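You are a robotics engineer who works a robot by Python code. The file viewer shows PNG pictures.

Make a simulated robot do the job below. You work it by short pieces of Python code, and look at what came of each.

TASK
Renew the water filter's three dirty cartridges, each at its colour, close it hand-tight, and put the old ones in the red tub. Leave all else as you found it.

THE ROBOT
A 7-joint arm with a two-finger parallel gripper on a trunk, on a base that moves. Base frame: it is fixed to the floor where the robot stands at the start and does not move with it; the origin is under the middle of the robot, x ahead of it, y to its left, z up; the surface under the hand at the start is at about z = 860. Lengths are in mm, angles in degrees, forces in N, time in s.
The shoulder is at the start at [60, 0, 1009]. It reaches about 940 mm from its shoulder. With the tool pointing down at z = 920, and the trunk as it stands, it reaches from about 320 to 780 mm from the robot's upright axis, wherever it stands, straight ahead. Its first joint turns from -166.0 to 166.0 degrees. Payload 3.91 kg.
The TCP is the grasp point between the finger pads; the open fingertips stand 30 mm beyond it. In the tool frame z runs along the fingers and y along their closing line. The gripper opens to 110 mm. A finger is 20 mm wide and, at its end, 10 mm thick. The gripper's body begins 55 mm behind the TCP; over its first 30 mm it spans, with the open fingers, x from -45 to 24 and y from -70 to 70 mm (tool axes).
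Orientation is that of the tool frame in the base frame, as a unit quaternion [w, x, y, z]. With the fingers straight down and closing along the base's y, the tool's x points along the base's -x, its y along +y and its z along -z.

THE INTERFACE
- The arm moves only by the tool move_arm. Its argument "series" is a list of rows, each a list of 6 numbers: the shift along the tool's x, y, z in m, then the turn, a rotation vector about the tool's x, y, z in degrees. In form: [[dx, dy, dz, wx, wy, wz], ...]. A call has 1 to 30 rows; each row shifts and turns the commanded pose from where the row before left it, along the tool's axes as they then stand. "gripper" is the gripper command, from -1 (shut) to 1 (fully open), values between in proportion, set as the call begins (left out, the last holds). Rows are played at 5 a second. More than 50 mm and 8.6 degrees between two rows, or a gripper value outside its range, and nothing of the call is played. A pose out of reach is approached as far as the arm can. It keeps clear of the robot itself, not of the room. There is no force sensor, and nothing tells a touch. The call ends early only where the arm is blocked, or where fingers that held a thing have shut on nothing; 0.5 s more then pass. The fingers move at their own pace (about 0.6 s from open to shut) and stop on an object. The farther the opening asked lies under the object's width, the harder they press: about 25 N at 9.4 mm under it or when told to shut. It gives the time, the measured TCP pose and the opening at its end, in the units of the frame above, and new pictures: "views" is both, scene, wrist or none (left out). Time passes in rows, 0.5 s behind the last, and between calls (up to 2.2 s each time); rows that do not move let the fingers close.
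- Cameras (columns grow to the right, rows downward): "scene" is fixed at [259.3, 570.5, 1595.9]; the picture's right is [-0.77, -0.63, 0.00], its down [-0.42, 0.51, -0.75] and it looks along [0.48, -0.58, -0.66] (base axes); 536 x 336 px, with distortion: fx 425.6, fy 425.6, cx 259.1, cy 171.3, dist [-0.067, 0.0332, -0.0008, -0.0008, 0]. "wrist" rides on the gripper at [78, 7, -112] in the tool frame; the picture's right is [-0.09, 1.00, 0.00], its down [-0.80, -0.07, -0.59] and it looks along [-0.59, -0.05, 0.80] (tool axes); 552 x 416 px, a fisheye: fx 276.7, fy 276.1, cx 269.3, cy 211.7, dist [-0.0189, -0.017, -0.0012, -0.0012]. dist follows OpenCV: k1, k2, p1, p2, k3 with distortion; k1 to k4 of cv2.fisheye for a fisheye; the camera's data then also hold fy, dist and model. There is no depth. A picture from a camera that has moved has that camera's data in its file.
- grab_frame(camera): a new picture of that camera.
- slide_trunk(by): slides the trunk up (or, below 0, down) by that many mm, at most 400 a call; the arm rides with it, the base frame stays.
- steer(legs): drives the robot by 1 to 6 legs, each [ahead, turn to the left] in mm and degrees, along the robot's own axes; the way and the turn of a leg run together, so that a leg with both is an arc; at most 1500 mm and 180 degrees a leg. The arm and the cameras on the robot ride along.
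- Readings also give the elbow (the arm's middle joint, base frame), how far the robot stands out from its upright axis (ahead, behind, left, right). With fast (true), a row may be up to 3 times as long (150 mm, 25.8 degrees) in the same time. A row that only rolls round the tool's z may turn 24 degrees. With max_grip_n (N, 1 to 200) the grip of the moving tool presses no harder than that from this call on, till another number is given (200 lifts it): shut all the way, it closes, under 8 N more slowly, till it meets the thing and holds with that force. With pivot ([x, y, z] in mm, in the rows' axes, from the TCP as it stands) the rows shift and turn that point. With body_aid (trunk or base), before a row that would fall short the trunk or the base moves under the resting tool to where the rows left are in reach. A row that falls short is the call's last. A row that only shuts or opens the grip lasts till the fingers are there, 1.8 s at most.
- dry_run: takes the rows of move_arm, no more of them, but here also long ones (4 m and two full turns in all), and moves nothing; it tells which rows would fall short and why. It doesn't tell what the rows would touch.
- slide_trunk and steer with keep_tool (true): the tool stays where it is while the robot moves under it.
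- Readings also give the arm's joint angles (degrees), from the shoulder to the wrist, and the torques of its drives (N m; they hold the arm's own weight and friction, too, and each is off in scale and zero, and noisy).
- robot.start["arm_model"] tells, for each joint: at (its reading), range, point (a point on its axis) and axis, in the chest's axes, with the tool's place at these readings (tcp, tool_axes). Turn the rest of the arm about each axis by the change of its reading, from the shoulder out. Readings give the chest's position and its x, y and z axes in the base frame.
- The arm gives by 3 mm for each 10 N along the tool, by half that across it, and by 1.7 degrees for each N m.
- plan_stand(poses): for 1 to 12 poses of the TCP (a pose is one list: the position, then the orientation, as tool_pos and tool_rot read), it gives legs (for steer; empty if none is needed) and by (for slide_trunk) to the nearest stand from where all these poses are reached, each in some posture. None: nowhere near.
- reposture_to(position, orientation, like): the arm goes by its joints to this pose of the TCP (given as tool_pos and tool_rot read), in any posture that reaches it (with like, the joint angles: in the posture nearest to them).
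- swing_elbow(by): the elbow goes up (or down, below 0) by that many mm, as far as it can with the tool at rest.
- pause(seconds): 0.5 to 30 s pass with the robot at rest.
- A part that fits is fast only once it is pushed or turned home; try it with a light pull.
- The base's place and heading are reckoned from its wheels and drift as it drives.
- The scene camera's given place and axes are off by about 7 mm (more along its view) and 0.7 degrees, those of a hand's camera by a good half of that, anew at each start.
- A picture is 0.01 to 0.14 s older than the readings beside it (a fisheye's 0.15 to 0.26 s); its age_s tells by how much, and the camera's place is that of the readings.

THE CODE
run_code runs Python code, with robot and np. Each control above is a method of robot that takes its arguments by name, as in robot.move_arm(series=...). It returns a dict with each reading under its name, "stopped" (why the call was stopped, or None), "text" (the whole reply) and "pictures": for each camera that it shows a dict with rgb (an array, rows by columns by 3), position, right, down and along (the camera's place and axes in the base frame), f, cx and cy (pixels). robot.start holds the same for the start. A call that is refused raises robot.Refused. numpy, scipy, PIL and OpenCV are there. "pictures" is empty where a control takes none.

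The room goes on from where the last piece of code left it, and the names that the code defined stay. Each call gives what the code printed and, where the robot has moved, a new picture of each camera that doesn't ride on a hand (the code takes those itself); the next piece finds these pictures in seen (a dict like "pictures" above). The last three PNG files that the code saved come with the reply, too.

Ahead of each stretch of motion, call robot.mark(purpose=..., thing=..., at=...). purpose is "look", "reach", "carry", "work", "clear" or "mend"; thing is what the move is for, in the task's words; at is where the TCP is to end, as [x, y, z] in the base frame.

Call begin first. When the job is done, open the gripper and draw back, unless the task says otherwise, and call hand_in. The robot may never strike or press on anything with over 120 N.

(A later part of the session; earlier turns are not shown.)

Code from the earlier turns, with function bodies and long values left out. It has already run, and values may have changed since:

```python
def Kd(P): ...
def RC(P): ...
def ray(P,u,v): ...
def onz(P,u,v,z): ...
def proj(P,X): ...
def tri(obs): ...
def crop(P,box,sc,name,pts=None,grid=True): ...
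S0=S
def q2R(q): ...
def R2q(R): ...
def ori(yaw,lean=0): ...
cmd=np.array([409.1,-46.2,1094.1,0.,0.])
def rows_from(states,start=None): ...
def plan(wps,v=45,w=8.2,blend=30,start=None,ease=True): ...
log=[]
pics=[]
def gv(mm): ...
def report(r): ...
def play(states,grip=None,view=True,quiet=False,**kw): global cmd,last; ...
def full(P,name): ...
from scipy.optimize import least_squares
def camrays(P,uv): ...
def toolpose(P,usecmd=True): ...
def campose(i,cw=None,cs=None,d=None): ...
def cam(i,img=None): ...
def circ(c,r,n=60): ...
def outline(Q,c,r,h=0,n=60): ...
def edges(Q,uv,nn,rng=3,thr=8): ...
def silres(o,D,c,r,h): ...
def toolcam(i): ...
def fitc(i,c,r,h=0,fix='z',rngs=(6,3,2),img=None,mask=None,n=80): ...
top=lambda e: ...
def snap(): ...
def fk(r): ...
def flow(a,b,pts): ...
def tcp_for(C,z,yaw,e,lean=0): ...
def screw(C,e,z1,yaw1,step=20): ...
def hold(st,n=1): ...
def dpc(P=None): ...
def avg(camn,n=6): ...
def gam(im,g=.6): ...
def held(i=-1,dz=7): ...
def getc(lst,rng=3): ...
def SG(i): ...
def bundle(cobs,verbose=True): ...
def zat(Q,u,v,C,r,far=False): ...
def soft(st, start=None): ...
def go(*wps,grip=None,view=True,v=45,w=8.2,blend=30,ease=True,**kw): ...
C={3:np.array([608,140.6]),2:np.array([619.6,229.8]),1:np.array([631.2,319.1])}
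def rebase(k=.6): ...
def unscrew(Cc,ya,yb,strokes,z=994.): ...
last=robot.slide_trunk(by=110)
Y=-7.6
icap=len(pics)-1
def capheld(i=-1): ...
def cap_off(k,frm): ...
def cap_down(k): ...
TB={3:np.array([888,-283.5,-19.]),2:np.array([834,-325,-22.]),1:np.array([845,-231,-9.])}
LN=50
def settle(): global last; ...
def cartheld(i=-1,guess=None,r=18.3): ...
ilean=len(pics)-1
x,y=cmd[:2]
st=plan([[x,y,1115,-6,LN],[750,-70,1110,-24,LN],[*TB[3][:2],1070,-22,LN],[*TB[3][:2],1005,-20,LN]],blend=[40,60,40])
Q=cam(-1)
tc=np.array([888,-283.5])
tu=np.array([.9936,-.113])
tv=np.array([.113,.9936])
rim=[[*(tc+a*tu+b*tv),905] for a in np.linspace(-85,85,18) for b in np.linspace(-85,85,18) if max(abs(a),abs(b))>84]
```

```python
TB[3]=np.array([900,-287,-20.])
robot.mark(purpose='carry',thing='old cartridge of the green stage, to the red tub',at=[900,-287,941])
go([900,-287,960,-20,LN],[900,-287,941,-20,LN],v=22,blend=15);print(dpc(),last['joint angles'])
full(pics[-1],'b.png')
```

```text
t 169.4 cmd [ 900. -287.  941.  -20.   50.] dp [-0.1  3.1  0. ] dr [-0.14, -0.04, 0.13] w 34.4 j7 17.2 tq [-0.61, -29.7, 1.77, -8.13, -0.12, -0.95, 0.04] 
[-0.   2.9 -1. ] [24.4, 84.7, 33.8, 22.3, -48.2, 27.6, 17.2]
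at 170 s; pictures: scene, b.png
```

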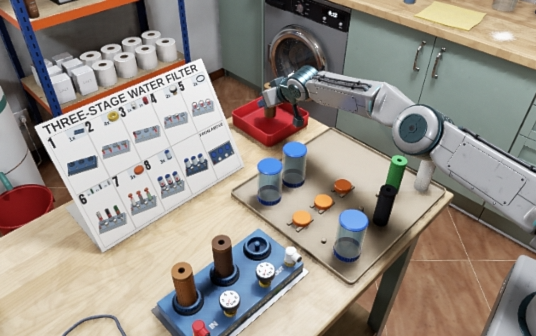

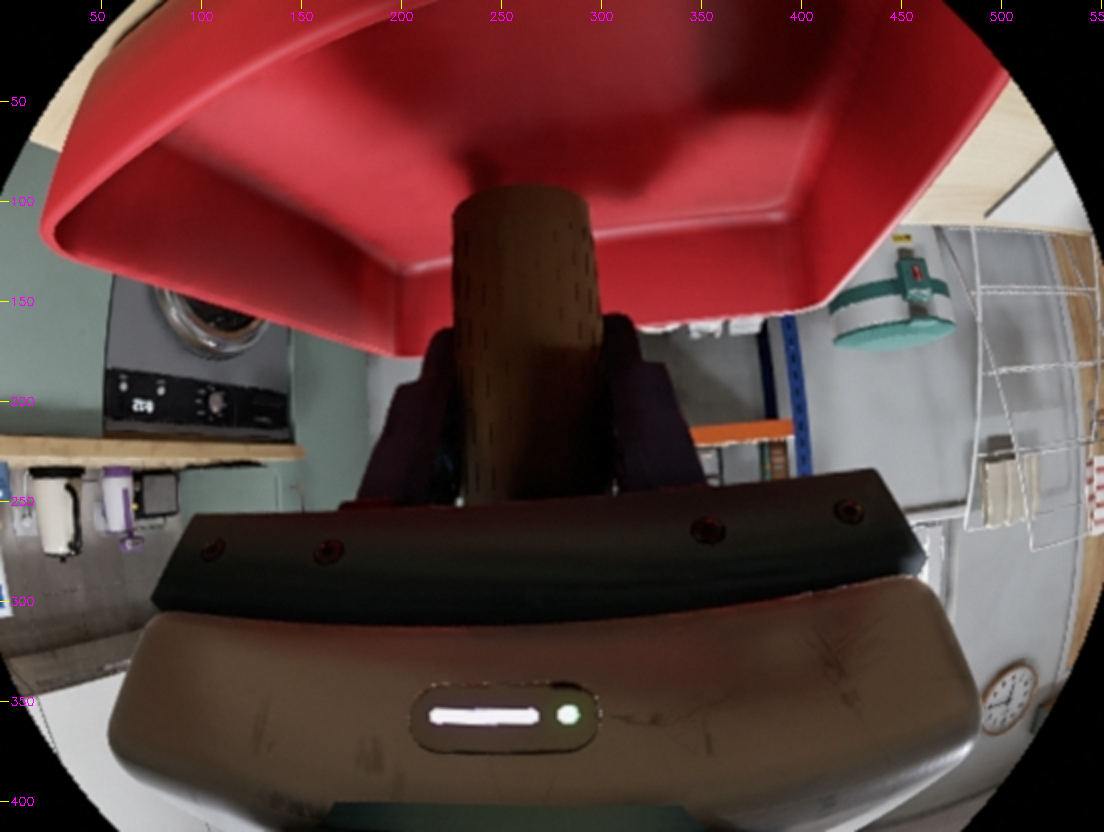

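```python
Sn=avg('scene')
crop(np.hstack([gam(s['rgb'],.7)[60:155,222:322] for s in (S0,Sn)]),(0,0,200,95),7,'a.png',grid=False)
crop(gam(Sn['rgb'],.7),(222,60,322,155),11,'c.png',proj(cam('s'),np.vstack([circ([900,-284,863],18,16),circ([900,-284,963],18,16),cam(-1)['position']])))
P=snap();crop(gam(avg('wrist')['rgb']),(0,0,552,270),2.5,'b.png',proj(cam(-1),np.vstack([rim,circ([900,-284,863],18,16)])))
print(last['text'])
```

```text
time_s: 169.4
tool_pos: [899.9, -283.9, 941.0]
tool_rot: [0.417, 0.156, 0.893, -0.074]
gripper_width: 34.4
joint angles: [24.4, 84.7, 33.8, 22.3, -48.2, 27.6, 17.2]
joint torques: [-0.61, -29.7, 1.77, -8.13, -0.12, -0.95, 0.04]
elbow: [417.4, -136.7, 1124.2]
joints allow a turn about the tool's z of: [160.0, -190.0]
trunk travel left (down, up): [-564.0, 46.0]
robot x, y, heading: [2.5, -0.6, -0.1]
stands out: [936.0, 250.0, 258.0, 328.0]
chest position: [0.3, -0.1, 1119.7]
chest axes: [[1.0, 0.0, -0.0005], [0.0, 1.0, 0.0002], [0.0005, -0.0002, 1.0]]
at 170 s; pictures: a.png, c.png, b.png
```

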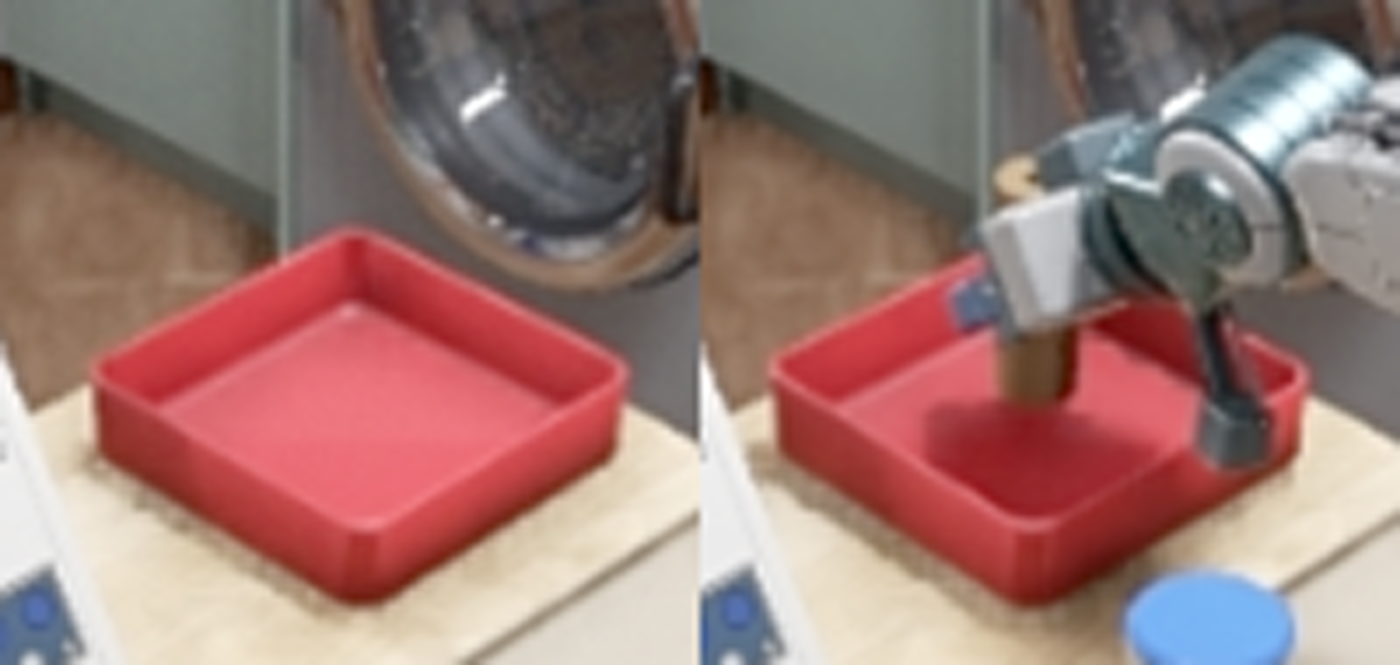

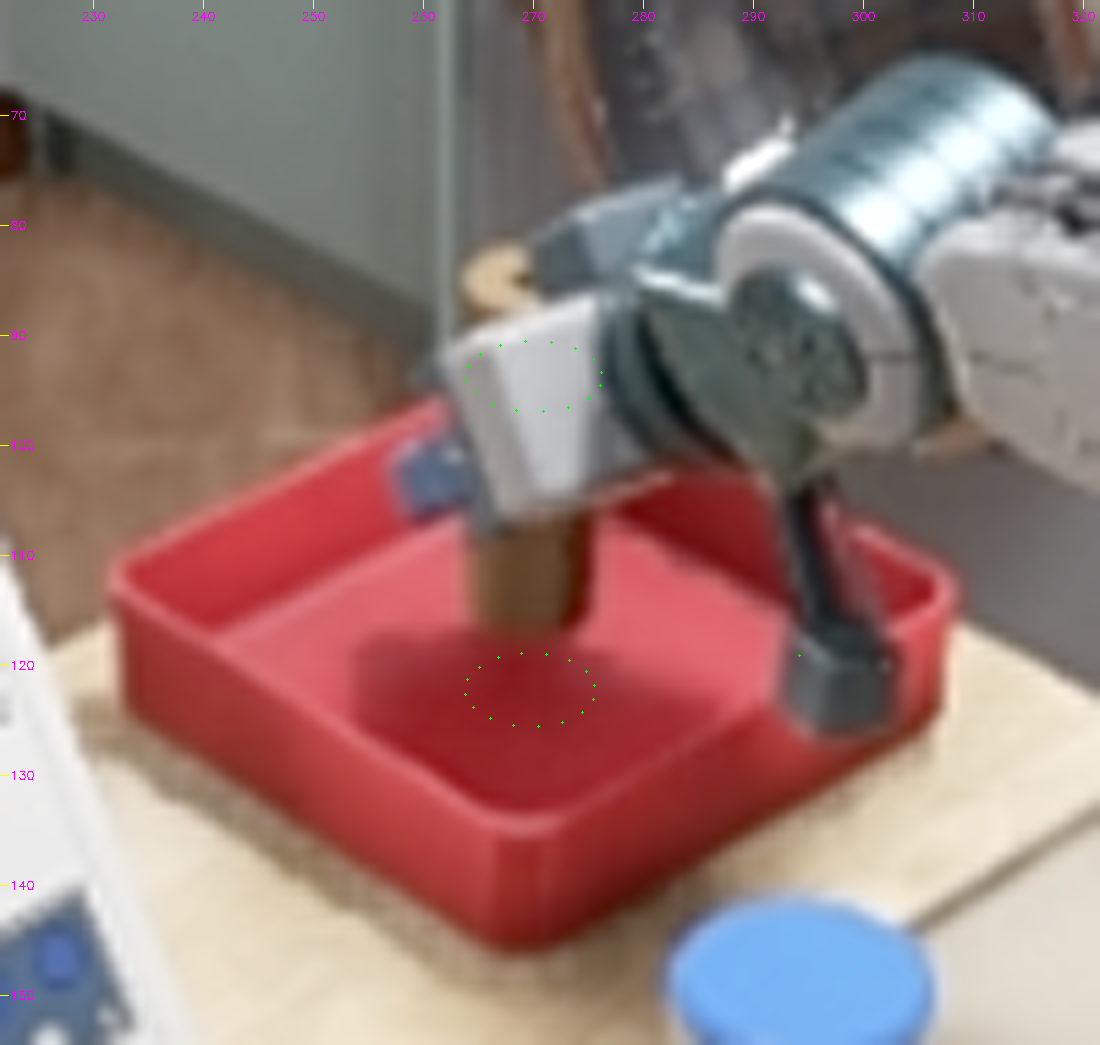

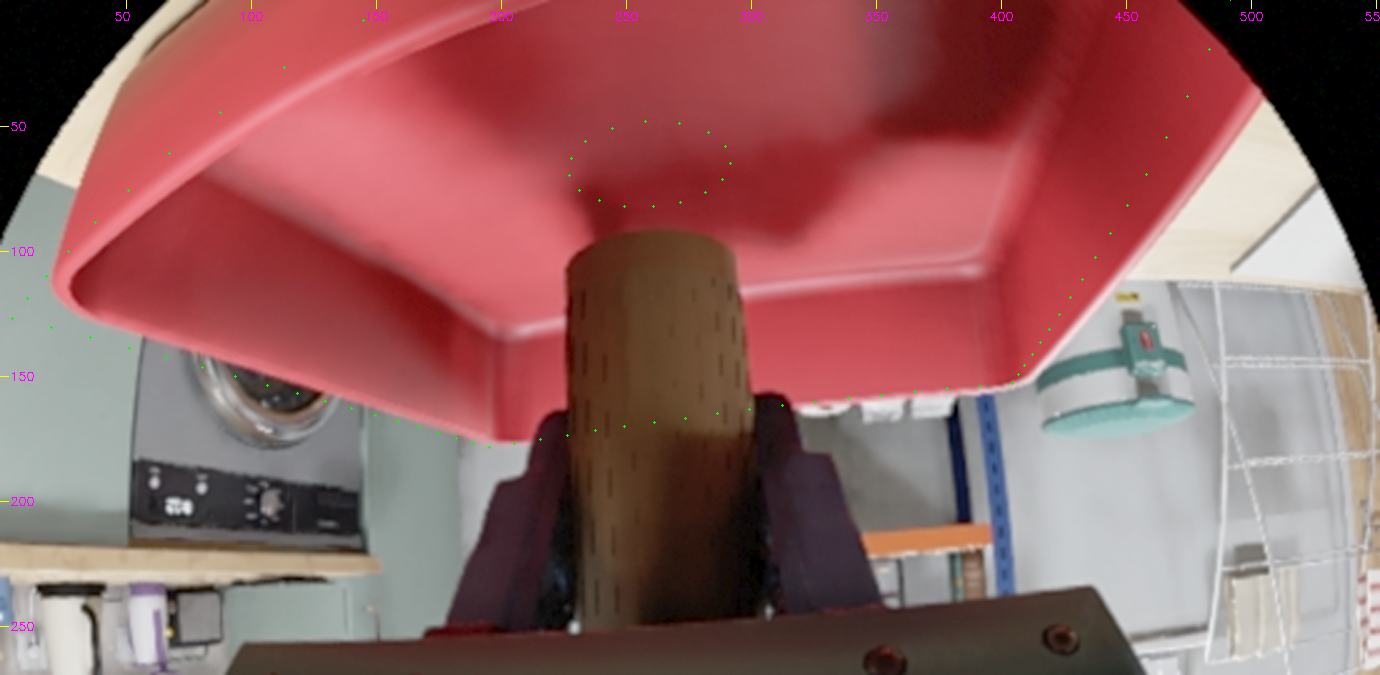

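```python
n=len(pics)-1
print([p['cmd'] for p in pics[-4:]])
print('floor corner before',tri([(cam(n-2),204,76),(cam('s'),272,103.5)]))
print('rim far right before',tri([(cam(n-2),203,109.5),(cam('s'),272,92)]),'rim far left',tri([(cam(n-2),385,78),(cam('s'),234.5,112)]))
print('rim far left now',tri([(cam(n),410,151),(cam('s'),231.5,112)]),'near right now',tri([(cam(n),20,114),(cam('s'),308.5,113)]))
print('cart bottom',zat(cam(n),260,91.5,np.array([900,-284]),18),zat(cam('s'),270,118,np.array([900,-284]),18),'before',zat(cam(n-2),258,50,np.array([887.8,-284.6]),18))
print('floor now',onz(cam(n),201,135,863),onz(cam(n),395,107,863),onz(cam(n),201,177,903),onz(cam(n),410,151,903))
print(soft(plan([[900,-287,960,-20,LN],[900,-287,941,-20,LN]],22,8.2,15,start=[887.9,-284.2,1004.2,-20,50])))
print(log[-2][1]['text'])
```

```text
[array([ 608.9,  140.3, 1025. ,    0. ,   50. ]), array([ 888. , -283.5, 1005. ,  -20. ,   50. ]), array([ 900., -287.,  941.,  -20.,   50.]), array([ 900., -287.,  941.,  -20.,   50.])]
floor corner before (array([ 958.3, -372.4,  863.4]), [0.1, 0.1])
rim far right before (array([ 963. , -376.9,  900.5]), [1.8, 1.8]) rim far left (array([ 974.9, -210. ,  904.7]), [2.4, 2.4])
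rim far left now (array([ 982.8, -204.6,  905.3]), [1.5, 1.5]) near right now (array([ 799.1, -341.2,  906.4]), [1.3, 1.3])
cart bottom 889.9120051602025 890.3445925359683 before 927.7431504263329
floor now [ 971.5 -376.8  863. ] [ 993.6 -207.4  863. ] [ 970.1 -376.5  903. ] [ 986.7 -203.2  903. ]
[[ 889.5 -284.6  998.5  -20.    50. ]
 [ 892.6 -285.3  987.2  -20.    50. ]
 [ 897.  -286.3  971.   -20.    50. ]
 [ 899.7 -286.9  956.1  -20.    50. ]
 [ 900.  -287.   946.   -20.    50. ]
 [ 900.  -287.   942.   -20.    50. ]
 [ 900.  -287.   941.2  -20.    50. ]
 [ 900.  -287.   941.   -20.    50. ]]
time_s: 167.3
tool_pos: [887.8, -284.3, 1004.3]
tool_rot: [0.417, 0.156, 0.892, -0.074]
gripper_width: 35.0
joint angles: [27.7, 73.9, 31.7, 36.0, -50.3, 26.9, 23.9]
joint torques: [-0.96, -29.27, 2.72, -8.41, -0.16, -0.83, 0.02]
elbow: [401.5, -156.3, 1192.6]
joints allow a turn about the tool's z of: [180.0, -200.0]
trunk travel left (down, up): [-564.0, 46.0]
robot x, y, heading: [2.5, -0.6, -0.1]
stands out: [924.0, 250.0, 258.0, 327.0]
chest position: [0.2, -0.1, 1119.8]
chest axes: [[1.0, 0.0, -0.0004], [0.0, 1.0, 0.0002], [0.0004, -0.0002, 1.0]]
at 170 s; pictures: none, as the robot has not moved
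```

```python
rebase(.9)
robot.mark(purpose='mend',thing='old cartridge of the green stage, set down in the red tub',at=[890,-279,914])
go([892,-280,926,-20,LN],v=4.5,ease=False);print(dpc(),last['joint angles'],last['chest position'],zat(cam(-1),260,91.5,cmd[:2],18))
crop(gam(pics[-1]['rgb']),(0,0,552,270),2.5,'b.png')
```

```text
t 172.0 cmd [ 892. -280.  926.  -20.   50.] dp [0.9 0.7 1.5] dr [-0.12, 0.06, 0.12] w 34.4 j7 24.4 tq [-0.91, -29.64, 1.96, -8.57, -0.15, -1.0, 0.13] 
[ 1.4 -0.2  0.4] [25.4, 81.9, 29.1, 30.8, -50.2, 22.8, 24.4] [0.1, 0.0, 1119.8] 875.9029848131803
at 172 s; pictures: scene, b.png
```

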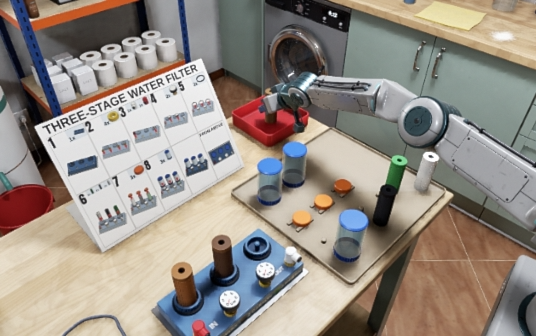

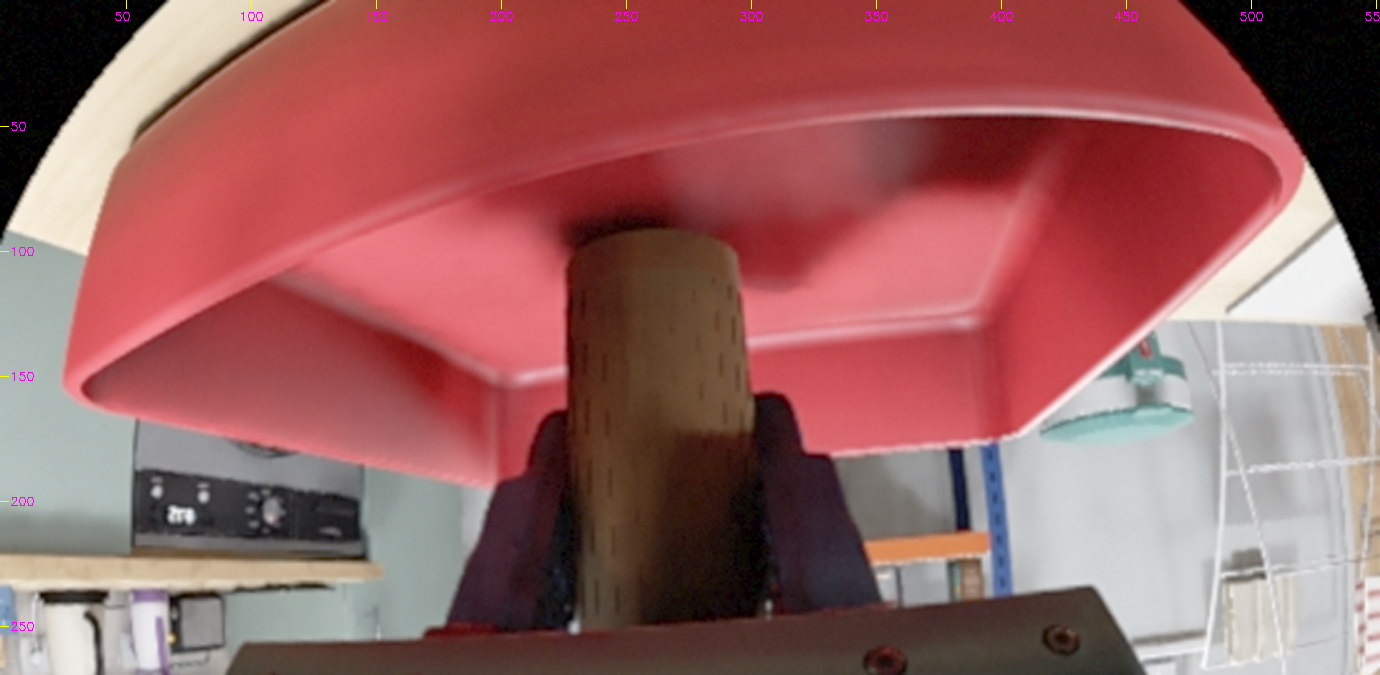

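```python
go([888,-278,912.5,-20,LN],v=4,ease=False);print(dpc(),last['joint angles'],last['chest position'])
crop(gam(pics[-1]['rgb']),(0,0,552,270),2.5,'b.png');crop(gam(avg('scene')['rgb'],.7),(222,60,322,155),9,'c.png',proj(cam('s'),np.vstack([circ([889,-278,863],18,16),circ([889,-278,963],18,16)])))
```

```text
t 173.6 cmd [ 888.  -278.   912.5  -20.    50. ] dp [-0.3  0.8  4.8] dr [-0.14, -0.35, 0.01] w 34.4 j7 30.7 tq [0.02, -23.21, 1.53, -4.48, 0.07, 0.33, 0.07] 
[0.7 0.2 5. ] [26.4, 81.2, 29.4, 34.8, -56.5, 20.5, 30.7] [-0.4, -0.0, 1121.3]
at 175 s; pictures: scene, b.png, c.png
```

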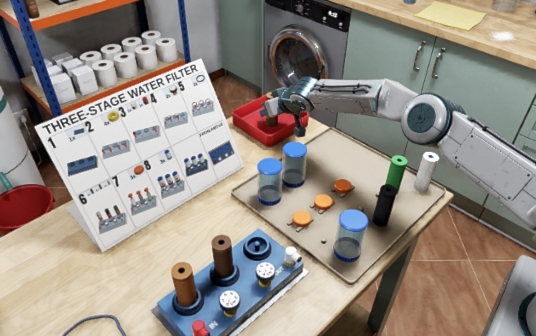

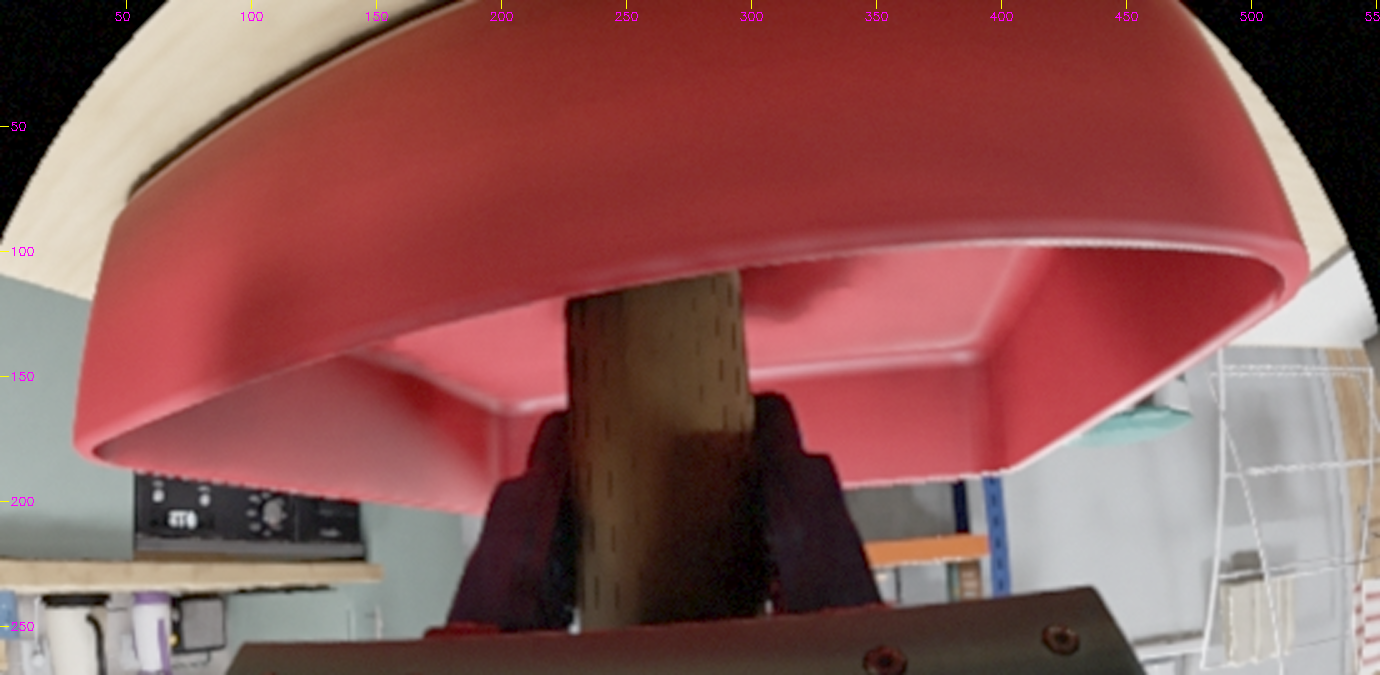

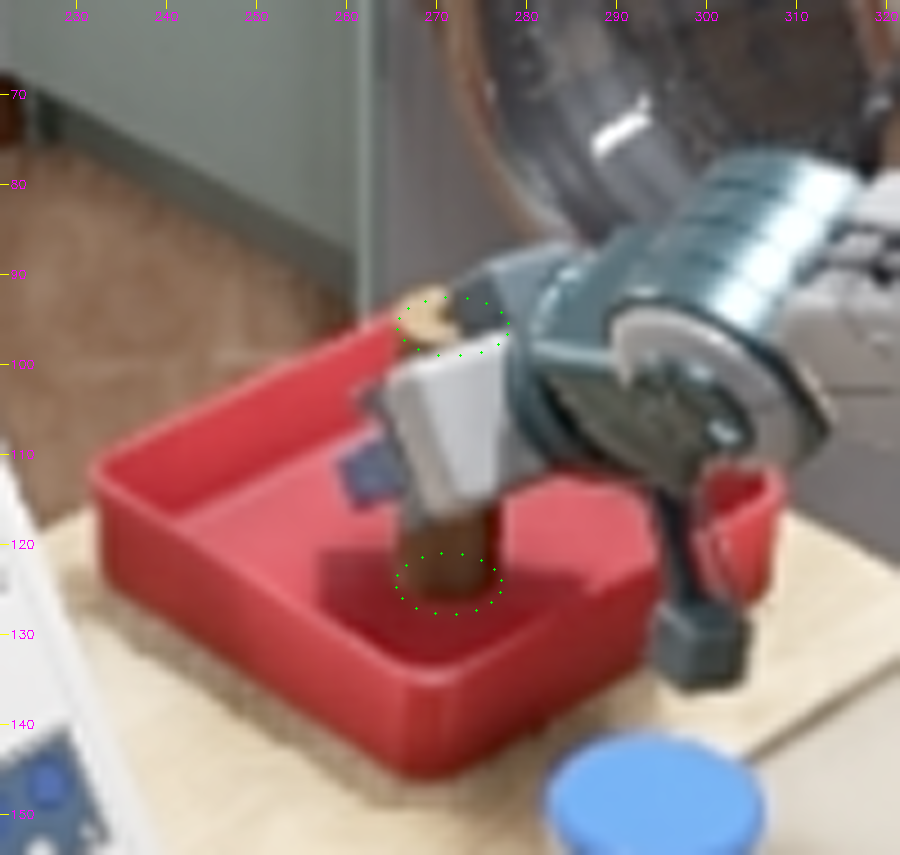

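```python
robot.mark(purpose='clear',thing='old cartridge of the green stage',at=[840,-260,1020])
play([cmd.copy()],grip=58);print(rebase(.9))
a=np.array([np.cos(np.radians(-20)),np.sin(np.radians(-20))]);p=cmd[:2].copy()
go([*(p-12*a),945,-20,LN],[*(p-45*a),985,-20,LN],v=14,blend=10);print(dpc(),last['joint angles'],last['chest position'])
crop(gam(pics[-1]['rgb']),(0,0,552,270),2.5,'a.png')
N={3:np.array([475.5,-235.2]),2:np.array([450.2,-125.3]),1:np.array([421.3,-296.2])}
robot.mark(purpose='reach',thing='new green cartridge',at=[*N[3],955])
go([770,-245,1050,-18,42],[600,-238,1060,-12,8],[*N[3],1055,Y,0],[*N[3],1010,Y,0],blend=[40,50,22]);print(rebase(),last['joint angles'],last['chest position'])
print(cartheld(-1,[*N[3],964]),fitc(-1,[*N[3],964],18.3,0,'z',rngs=(4,2,2))[:3])
full(pics[-1],'b.png')
```

```text
t 175.9 cmd [ 888.  -278.   912.5  -20.    50. ] dp [-0.8 -0.9  2. ] dr [0.07, -0.07, 0.22] w 57.4 j7 29.8 tq [-0.23, -28.67, 2.41, -7.18, -0.15, -0.74, 0.08] 
[-0.4 -1.5  0.9]
t 178.5 cmd [ 845.4 -264.   985.   -20.    50. ] dp [0.2 1.5 1.1] dr [0.0, -0.11, 0.05] w 57.4 j7 45.9 tq [-0.9, -27.01, 1.87, -7.8, -0.12, -0.6, 0.08] 
[0.5 1.  0.3] [26.7, 62.9, 18.0, 59.6, -58.0, 13.4, 45.9] [-0.0, -0.2, 1121.2]
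t 181.8 cmd [ 475.5 -235.2 1010.    -7.6    0. ] dp [ 1.3  0.4 -0.1] dr [0.11, -0.12, 0.26] w 57.4 j7 6.5 tq [-0.96, -15.37, 3.19, -6.1, -0.05, -0.06, 0.09] 
[ 1.7 -0.  -0.4] [65.7, 35.9, 47.7, 108.7, -34.0, 50.6, 6.5] [0.0, -0.2, 1118.8]
(array([ 475.2, -232.1,  962.9]), array([ 1.8,  2.9, 46.9]), 0.19) (array([ 474.7, -232. ,  964. ]), 18.16, 0.19)
at 182 s; pictures: scene, a.png, b.png
```

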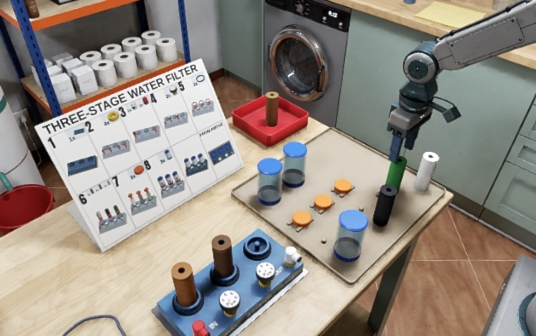

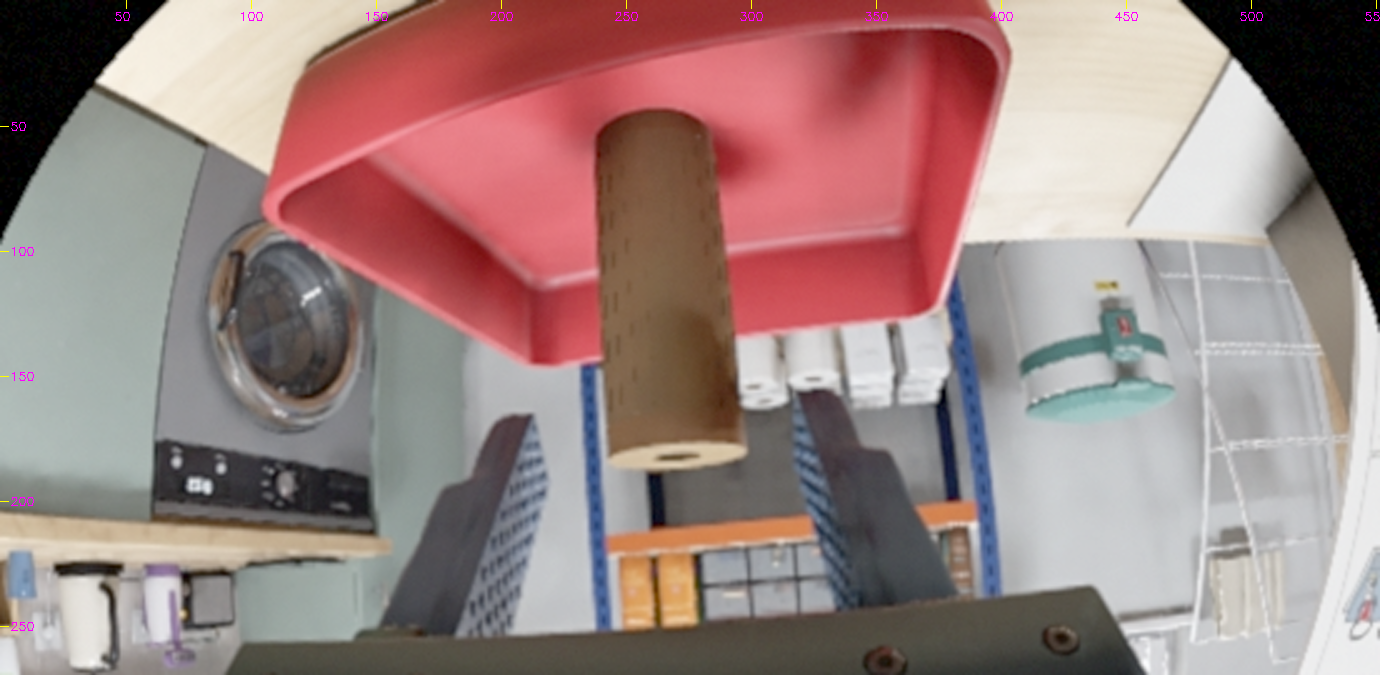

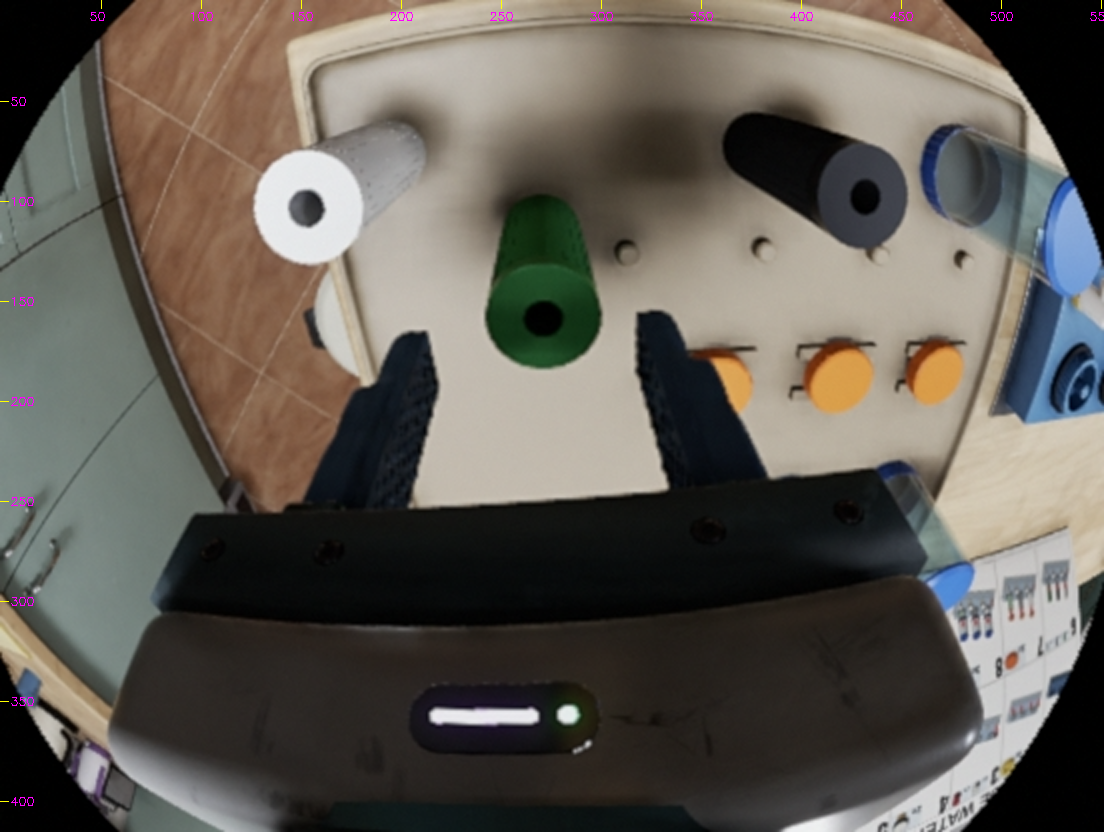

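```python
for k in (1,2):print(fitc(-1,[*N[k],964],18.3,0,'z',rngs=(5,3,2))[:3])
go([474.8,-233,990,Y,0],[474.8,-233,958,Y,0],v=18,blend=8);print(rebase())
c,t,res=cartheld(-1,[474.8,-233,964],18.2);print(c,t,res)
crop(pics[-1],(180,80,360,260),5,'b.png',proj(cam(-1),circ(c,18.2,30)))
```

```text
(array([ 420.3, -292.7,  964. ]), 18.45, 0.19)
(array([ 450., -122.,  964.]), 18.16, 0.18)
t 183.5 cmd [ 474.8 -233.   958.    -7.6    0. ] dp [-1.1 -0.1  0.2] dr [0.11, -0.12, 0.15] w 57.4 j7 10.8 tq [-0.88, -16.65, 3.6, -5.21, 0.0, 0.0, 0.07] 
[-1.6  0.4  0.2]
[ 475.1 -232.5  962.3] [-1.3  0.4 -4.2] 0.17
at 184 s; pictures: scene, b.png
```

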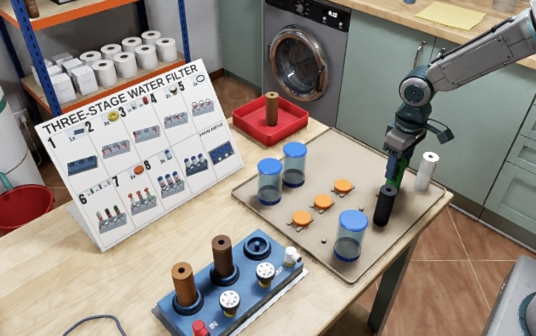

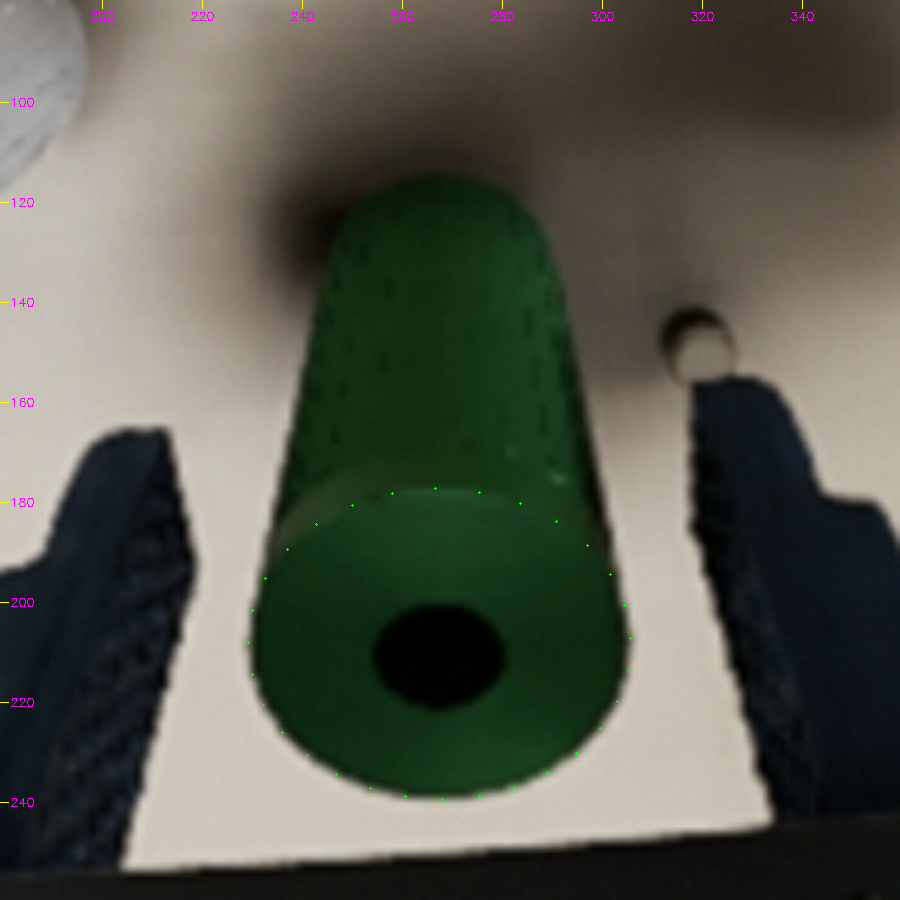

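```python
N[2]=np.array([450.3,-122.4]);N[1]=np.array([420.6,-293.])
print('spigot top',zat(cam('s'),256.3,242.3,C[3],0),zat(cam(ilean+1),254,30,C[3],0))
print('boss',zat(cam(ilean),258,64.5,C[3],24.5),fitc(icap,[*C[3],909],24.5,0,'z',rngs=(2,2,1.5),mask=lambda e:e[:,1]<120)[:3])
play([cmd.copy()],grip=0);c,t,res=cartheld(-1,[475,-232.5,963],18.2);print(c,t,res,dpc());ig=len(pics)-1
robot.mark(purpose='carry',thing='new green cartridge, onto the green stage',at=[*C[3],989])
p=tcp_for(C[3],0,Y,(t[0]+.5,0))[:2]
go([*cmd[:2],1105,Y,0],[*p,1100,Y,0],[*p,1028,Y,0],blend=[30,30],view=False);settle();print(rebase(.8))
print(cartheld(-1,[*C[3],1033],18.2))
crop(gam(pics[-1]['rgb'],.7),(200,70,340,200),8,'b.png',proj(cam(-1),np.vstack([circ([*C[3],909],24.5,30),circ([*C[3],934],18.1,30)])))
crop(gam(avg('scene')['rgb'],.7),(220,190,300,280),10,'a.png')
```

```text
spigot top 918.0153911742218 917.8833760065013
boss 911.6320530271086 (array([608.9, 140.4, 909. ]), 25.21, 0.1)
t 184.5 cmd [ 473.8 -232.7  958.1   -7.6    0. ] dp [-0.  -0.4  0. ] dr [0.0, 0.0, 0.15] w 35.5 j7 10.9 tq [-0.64, -16.86, 3.78, -5.18, 0.01, 0.01, 0.05] 
[ 474.7 -233.1  963.2] [-1.2 -0.3 -5.1] 0.23 [-0.6  0.1 -0. ]
t 188.2 cmd [ 607.3  140.7 1028.    -7.6    0. ] dp [-1.5  0.9  1.6] dr [0.0, 0.0, 0.15] w 35.5 j7 47.3 tq [-0.4, -20.38, 4.85, -6.32, 0.09, -0.06, 0.02] 
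[-1.5  0.6  1.3]
(array([ 608.2,  140.5, 1033.1]), array([-1.9, -0.3, -4.3]), 0.22)
at 189 s; pictures: scene, b.png, a.png
```

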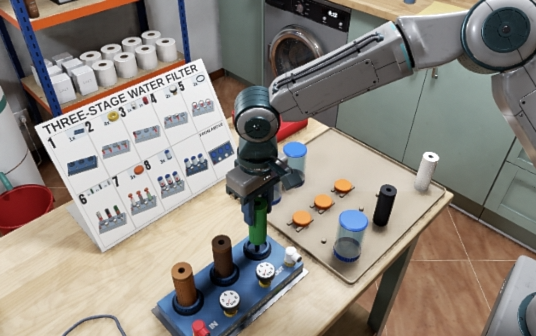

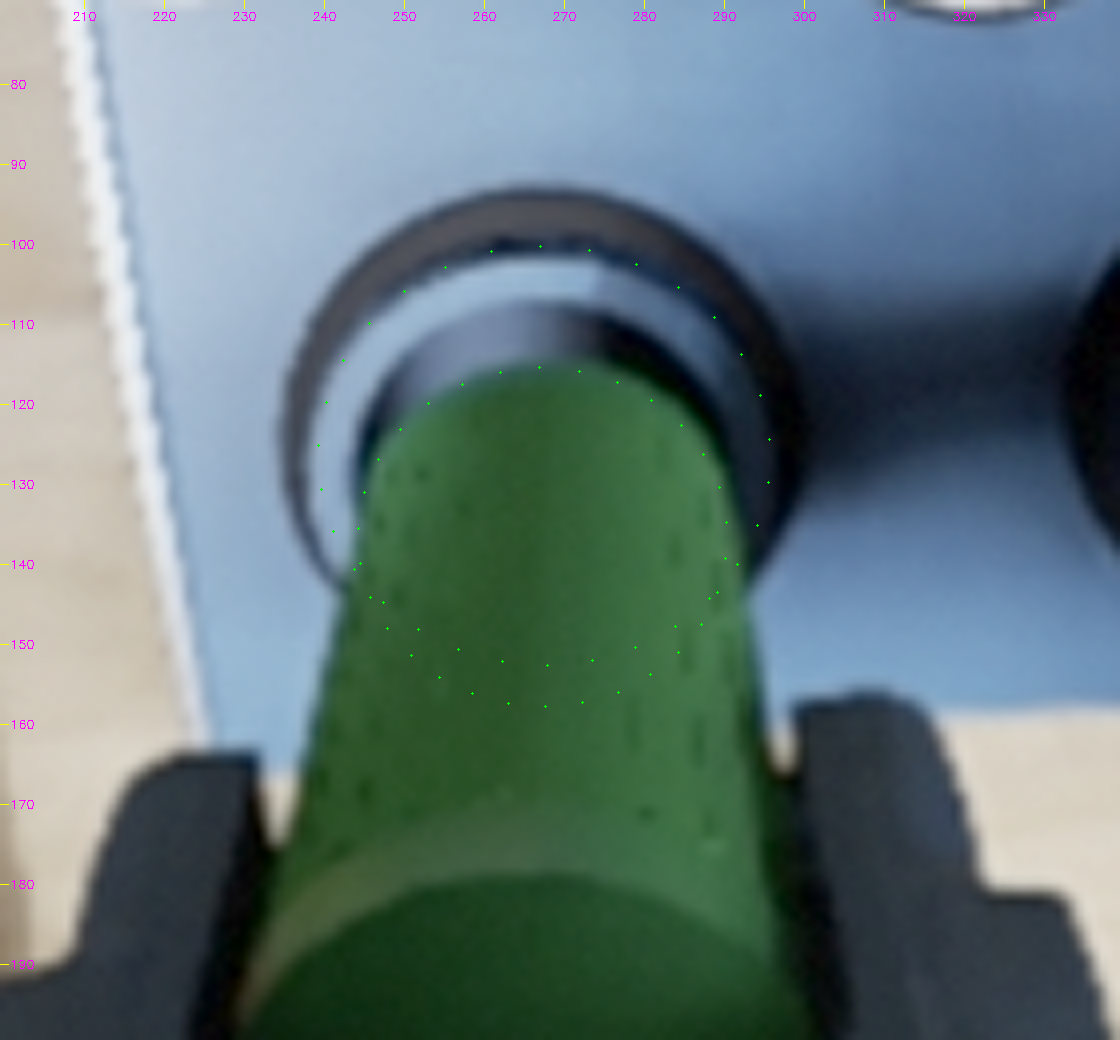

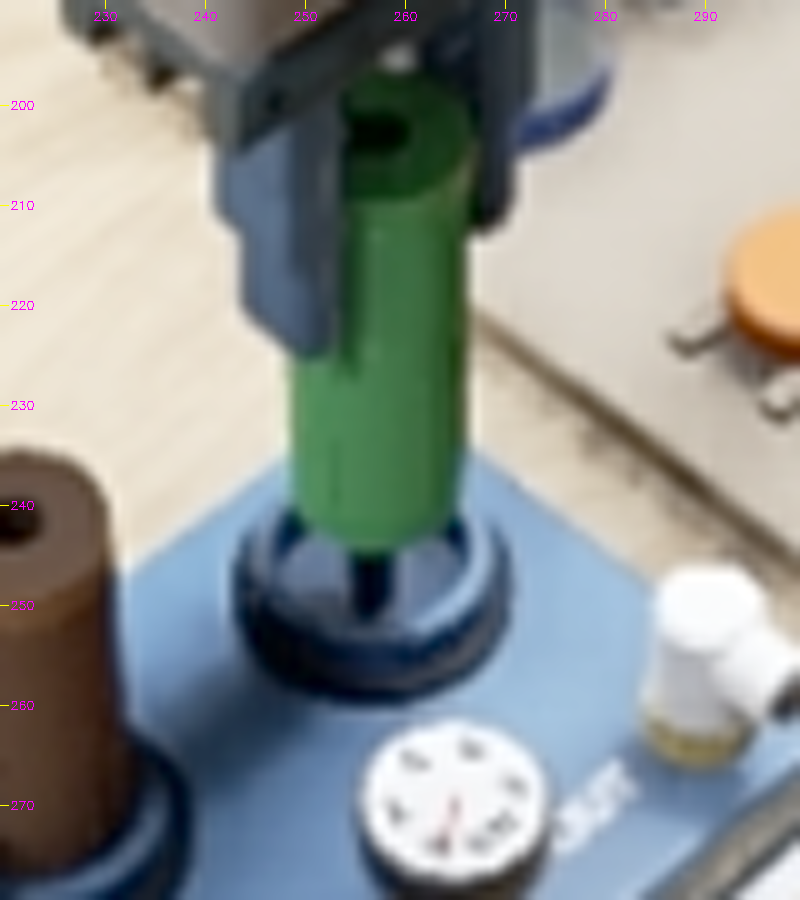

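```python
def arcfit(i,c,r,a0,a1,fix='zr',rngs=(2.5,1.5,1.5),n=70,im=None):
    Q=cam(i);c=np.array(c,float)
    if im is not None:Q['rgb']=im
    for rng in rngs:
        uv,nn=outline(Q,c,r,0,120);d=Q['position']-c
        ang=(np.arange(120)*3-np.degrees(np.arctan2(d[1],d[0]))+180)%360-180;m=(ang>=a0)&(ang<=a1)
        e=edges(Q,uv[m],nn[m],rng,5);D=camrays(Q,e)@RC(Q).T
        mk=(lambda x:(np.r_[x[:2],c[2]],x[2])) if fix=='z' else (lambda x:(np.r_[x[:2],c[2]],r))
        s=least_squares(lambda x:silres(Q['position'],D,*mk(x),0)*Q['f'],np.r_[c[:2],r] if fix=='z' else c[:2],loss='cauchy',f_scale=.4);c,r=mk(s.x)
    return c,round(float(r),2),round(float(np.median(abs(s.fun))),2),len(e)
im=gam(avg('wrist')['rgb'],.7)
print('boss inner',arcfit(-1,[*C[3],911],19.7,-90,90,'z',im=im))
print('boss outer',arcfit(-1,[608.8,140.3,911],24.8,-110,110,'z',im=im))
print('oring outer',arcfit(-1,[608.8,140.3,897],30,-110,110,'z',im=im))
print('cart bottom',arcfit(-1,[*C[3],934],18.1,-70,70,'z',im=im),arcfit(-1,[*C[3],934],18.1,-70,70,im=im))
print('cart bottom on tray',arcfit(ig,[475,-233,864],18.1,-70,70,im=gam(pics[ig]['rgb'],.7)))
print(cmd,pics[-1]['pose'][0])
```

```text
boss inner (array([608.7, 140. , 911. ]), 19.93, 0.11, 57)
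boss outer (array([609.4, 140. , 911. ]), 25.21, 0.1, 68)
oring outer (array([609.5, 140.1, 897. ]), 30.06, 0.12, 74)
cart bottom (array([607. , 141.9, 934. ]), 17.63, 0.16, 43) (array([607.4, 141.6, 934. ]), 18.1, 0.29, 46)
cart bottom on tray (array([ 474.3, -232.7,  864. ]), 18.1, 0.12, 46)
[ 606.1  141.2 1029.1   -7.6    0. ] [ 606.4  141.1 1028.8]
at 189 s; pictures: none, as the robot has not moved
```

```python
p=cmd[:2]+[1.2,-1.3]
robot.mark(purpose='carry',thing='new green cartridge, onto the green stage',at=[*p,988])
play([[*p,z,Y,0] for z in (1023,1017,1013,1009,1005,1001)]);print(dpc())
if dpc()[2]<2.5:
    play([[*p,z,Y,0] for z in (996,992,989,987)]);print(dpc())
print(cartheld(-1,[*C[3],last['tool_pos'][2]+5],18.2))
crop(gam(pics[-1]['rgb'],.7),(180,70,360,250),5,'b.png')
```

```text
t 190.2 cmd [ 607.3  139.9 1001.    -7.6    0. ] dp [0.4 0.3 0.2] dr [-0.01, -0.11, 0.15] w 35.5 j7 48.8 tq [-0.82, -20.96, 4.87, -6.3, 0.04, 0.0, 0.06] 
[ 0.4  0.3 -0.3]
t 191.1 cmd [607.3 139.9 987.   -7.6   0. ] dp [0.2 0.3 2.8] dr [-0.01, -0.11, 0.15] w 35.5 j7 49.2 tq [-0.96, -17.41, 3.51, -5.43, -0.04, -0.04, 0.1] 
[0.3 0.4 2.6]
(array([609.1, 139.6, 993.1]), array([-1.7, -0.3, -4.5]), 0.22)
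at 191 s; pictures: scene, b.png
```

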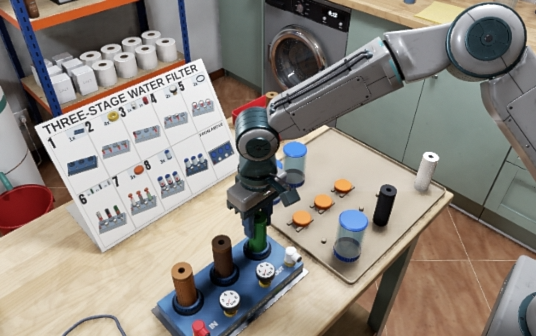

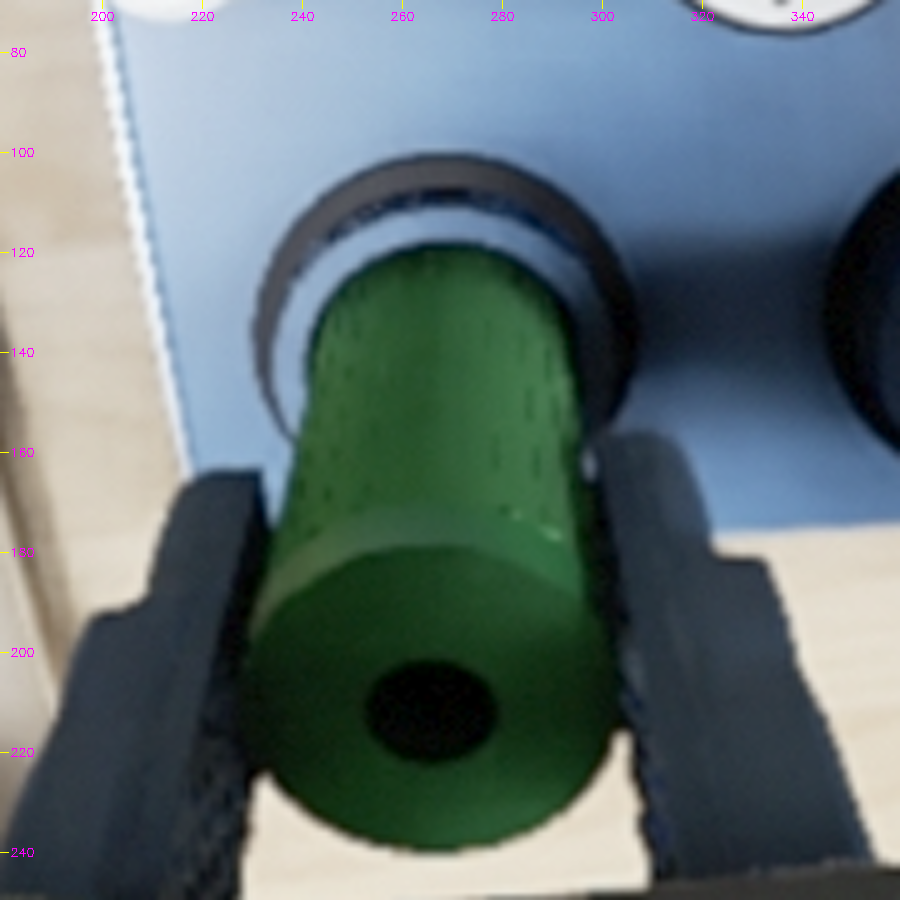

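```python
robot.mark(purpose='work',thing='press the new green cartridge home',at=[*p,989])
play([[*p,984,Y,0],[*p,982,Y,0]]);print(dpc(),cartheld(-1,[*C[3],994],18.2))
play([[*p,988.5,Y,0]],view=False)
robot.mark(purpose='clear',thing='new green cartridge',at=[*p,1050])
play([cmd.copy()],grip=56);print(rebase(.8),cartheld(-1,[*C[3],994],18.2),cartheld(-1,[*C[2],994],18.2))
robot.mark(purpose='reach',thing='old cartridge of the black stage',at=[*C[2],973])
LN=48
st=plan([[*cmd[:2],1030,Y,0],[*cmd[:2],1062,Y,10],[*C[2],1062,-4,38],[*C[2],973,0,LN]],blend=[8,20,25])
d=robot.dry_run(series=rows_from(st));print(d['text'])
full(pics[-1],'b.png')
```

```text
t 191.7 cmd [607.3 139.9 982.   -7.6   0. ] dp [0.3 0.7 7.7] dr [-0.13, -0.22, 0.15] w 35.5 j7 49.2 tq [-1.39, -11.45, 1.16, -1.91, 0.18, -0.26, 0.02] 
[0.4 0.7 7.5] (array([609.1, 139.8, 991.2]), array([-1.6, -0.3, -4.7]), 0.23)
t 192.2 cmd [607.3 139.9 988.5  -7.6   0. ] dp [0.4 0.7 1.2] dr [-0.01, -0.11, 0.15] w 35.5 j7 49.1 tq [-0.29, -19.44, 4.43, -5.46, 0.04, -0.35, 0.05] 
t 192.7 cmd [607.3 139.9 988.5  -7.6   0. ] dp [0.5 0.7 0.7] dr [-0.01, -0.11, 0.15] w 55.7 j7 49.2 tq [-0.26, -20.35, 4.8, -5.75, 0.04, -0.09, 0.04] 
[ 0.8  0.8 -0.2] (array([609.4, 139.7, 994. ]), array([-1.7, -0.4, -5.6]), 0.21) (array([620.6, 230.1, 995.1]), array([-1. , 90.7, -6.7]), 0.19)
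every row is in reach
at 193 s; pictures: scene, b.png
```

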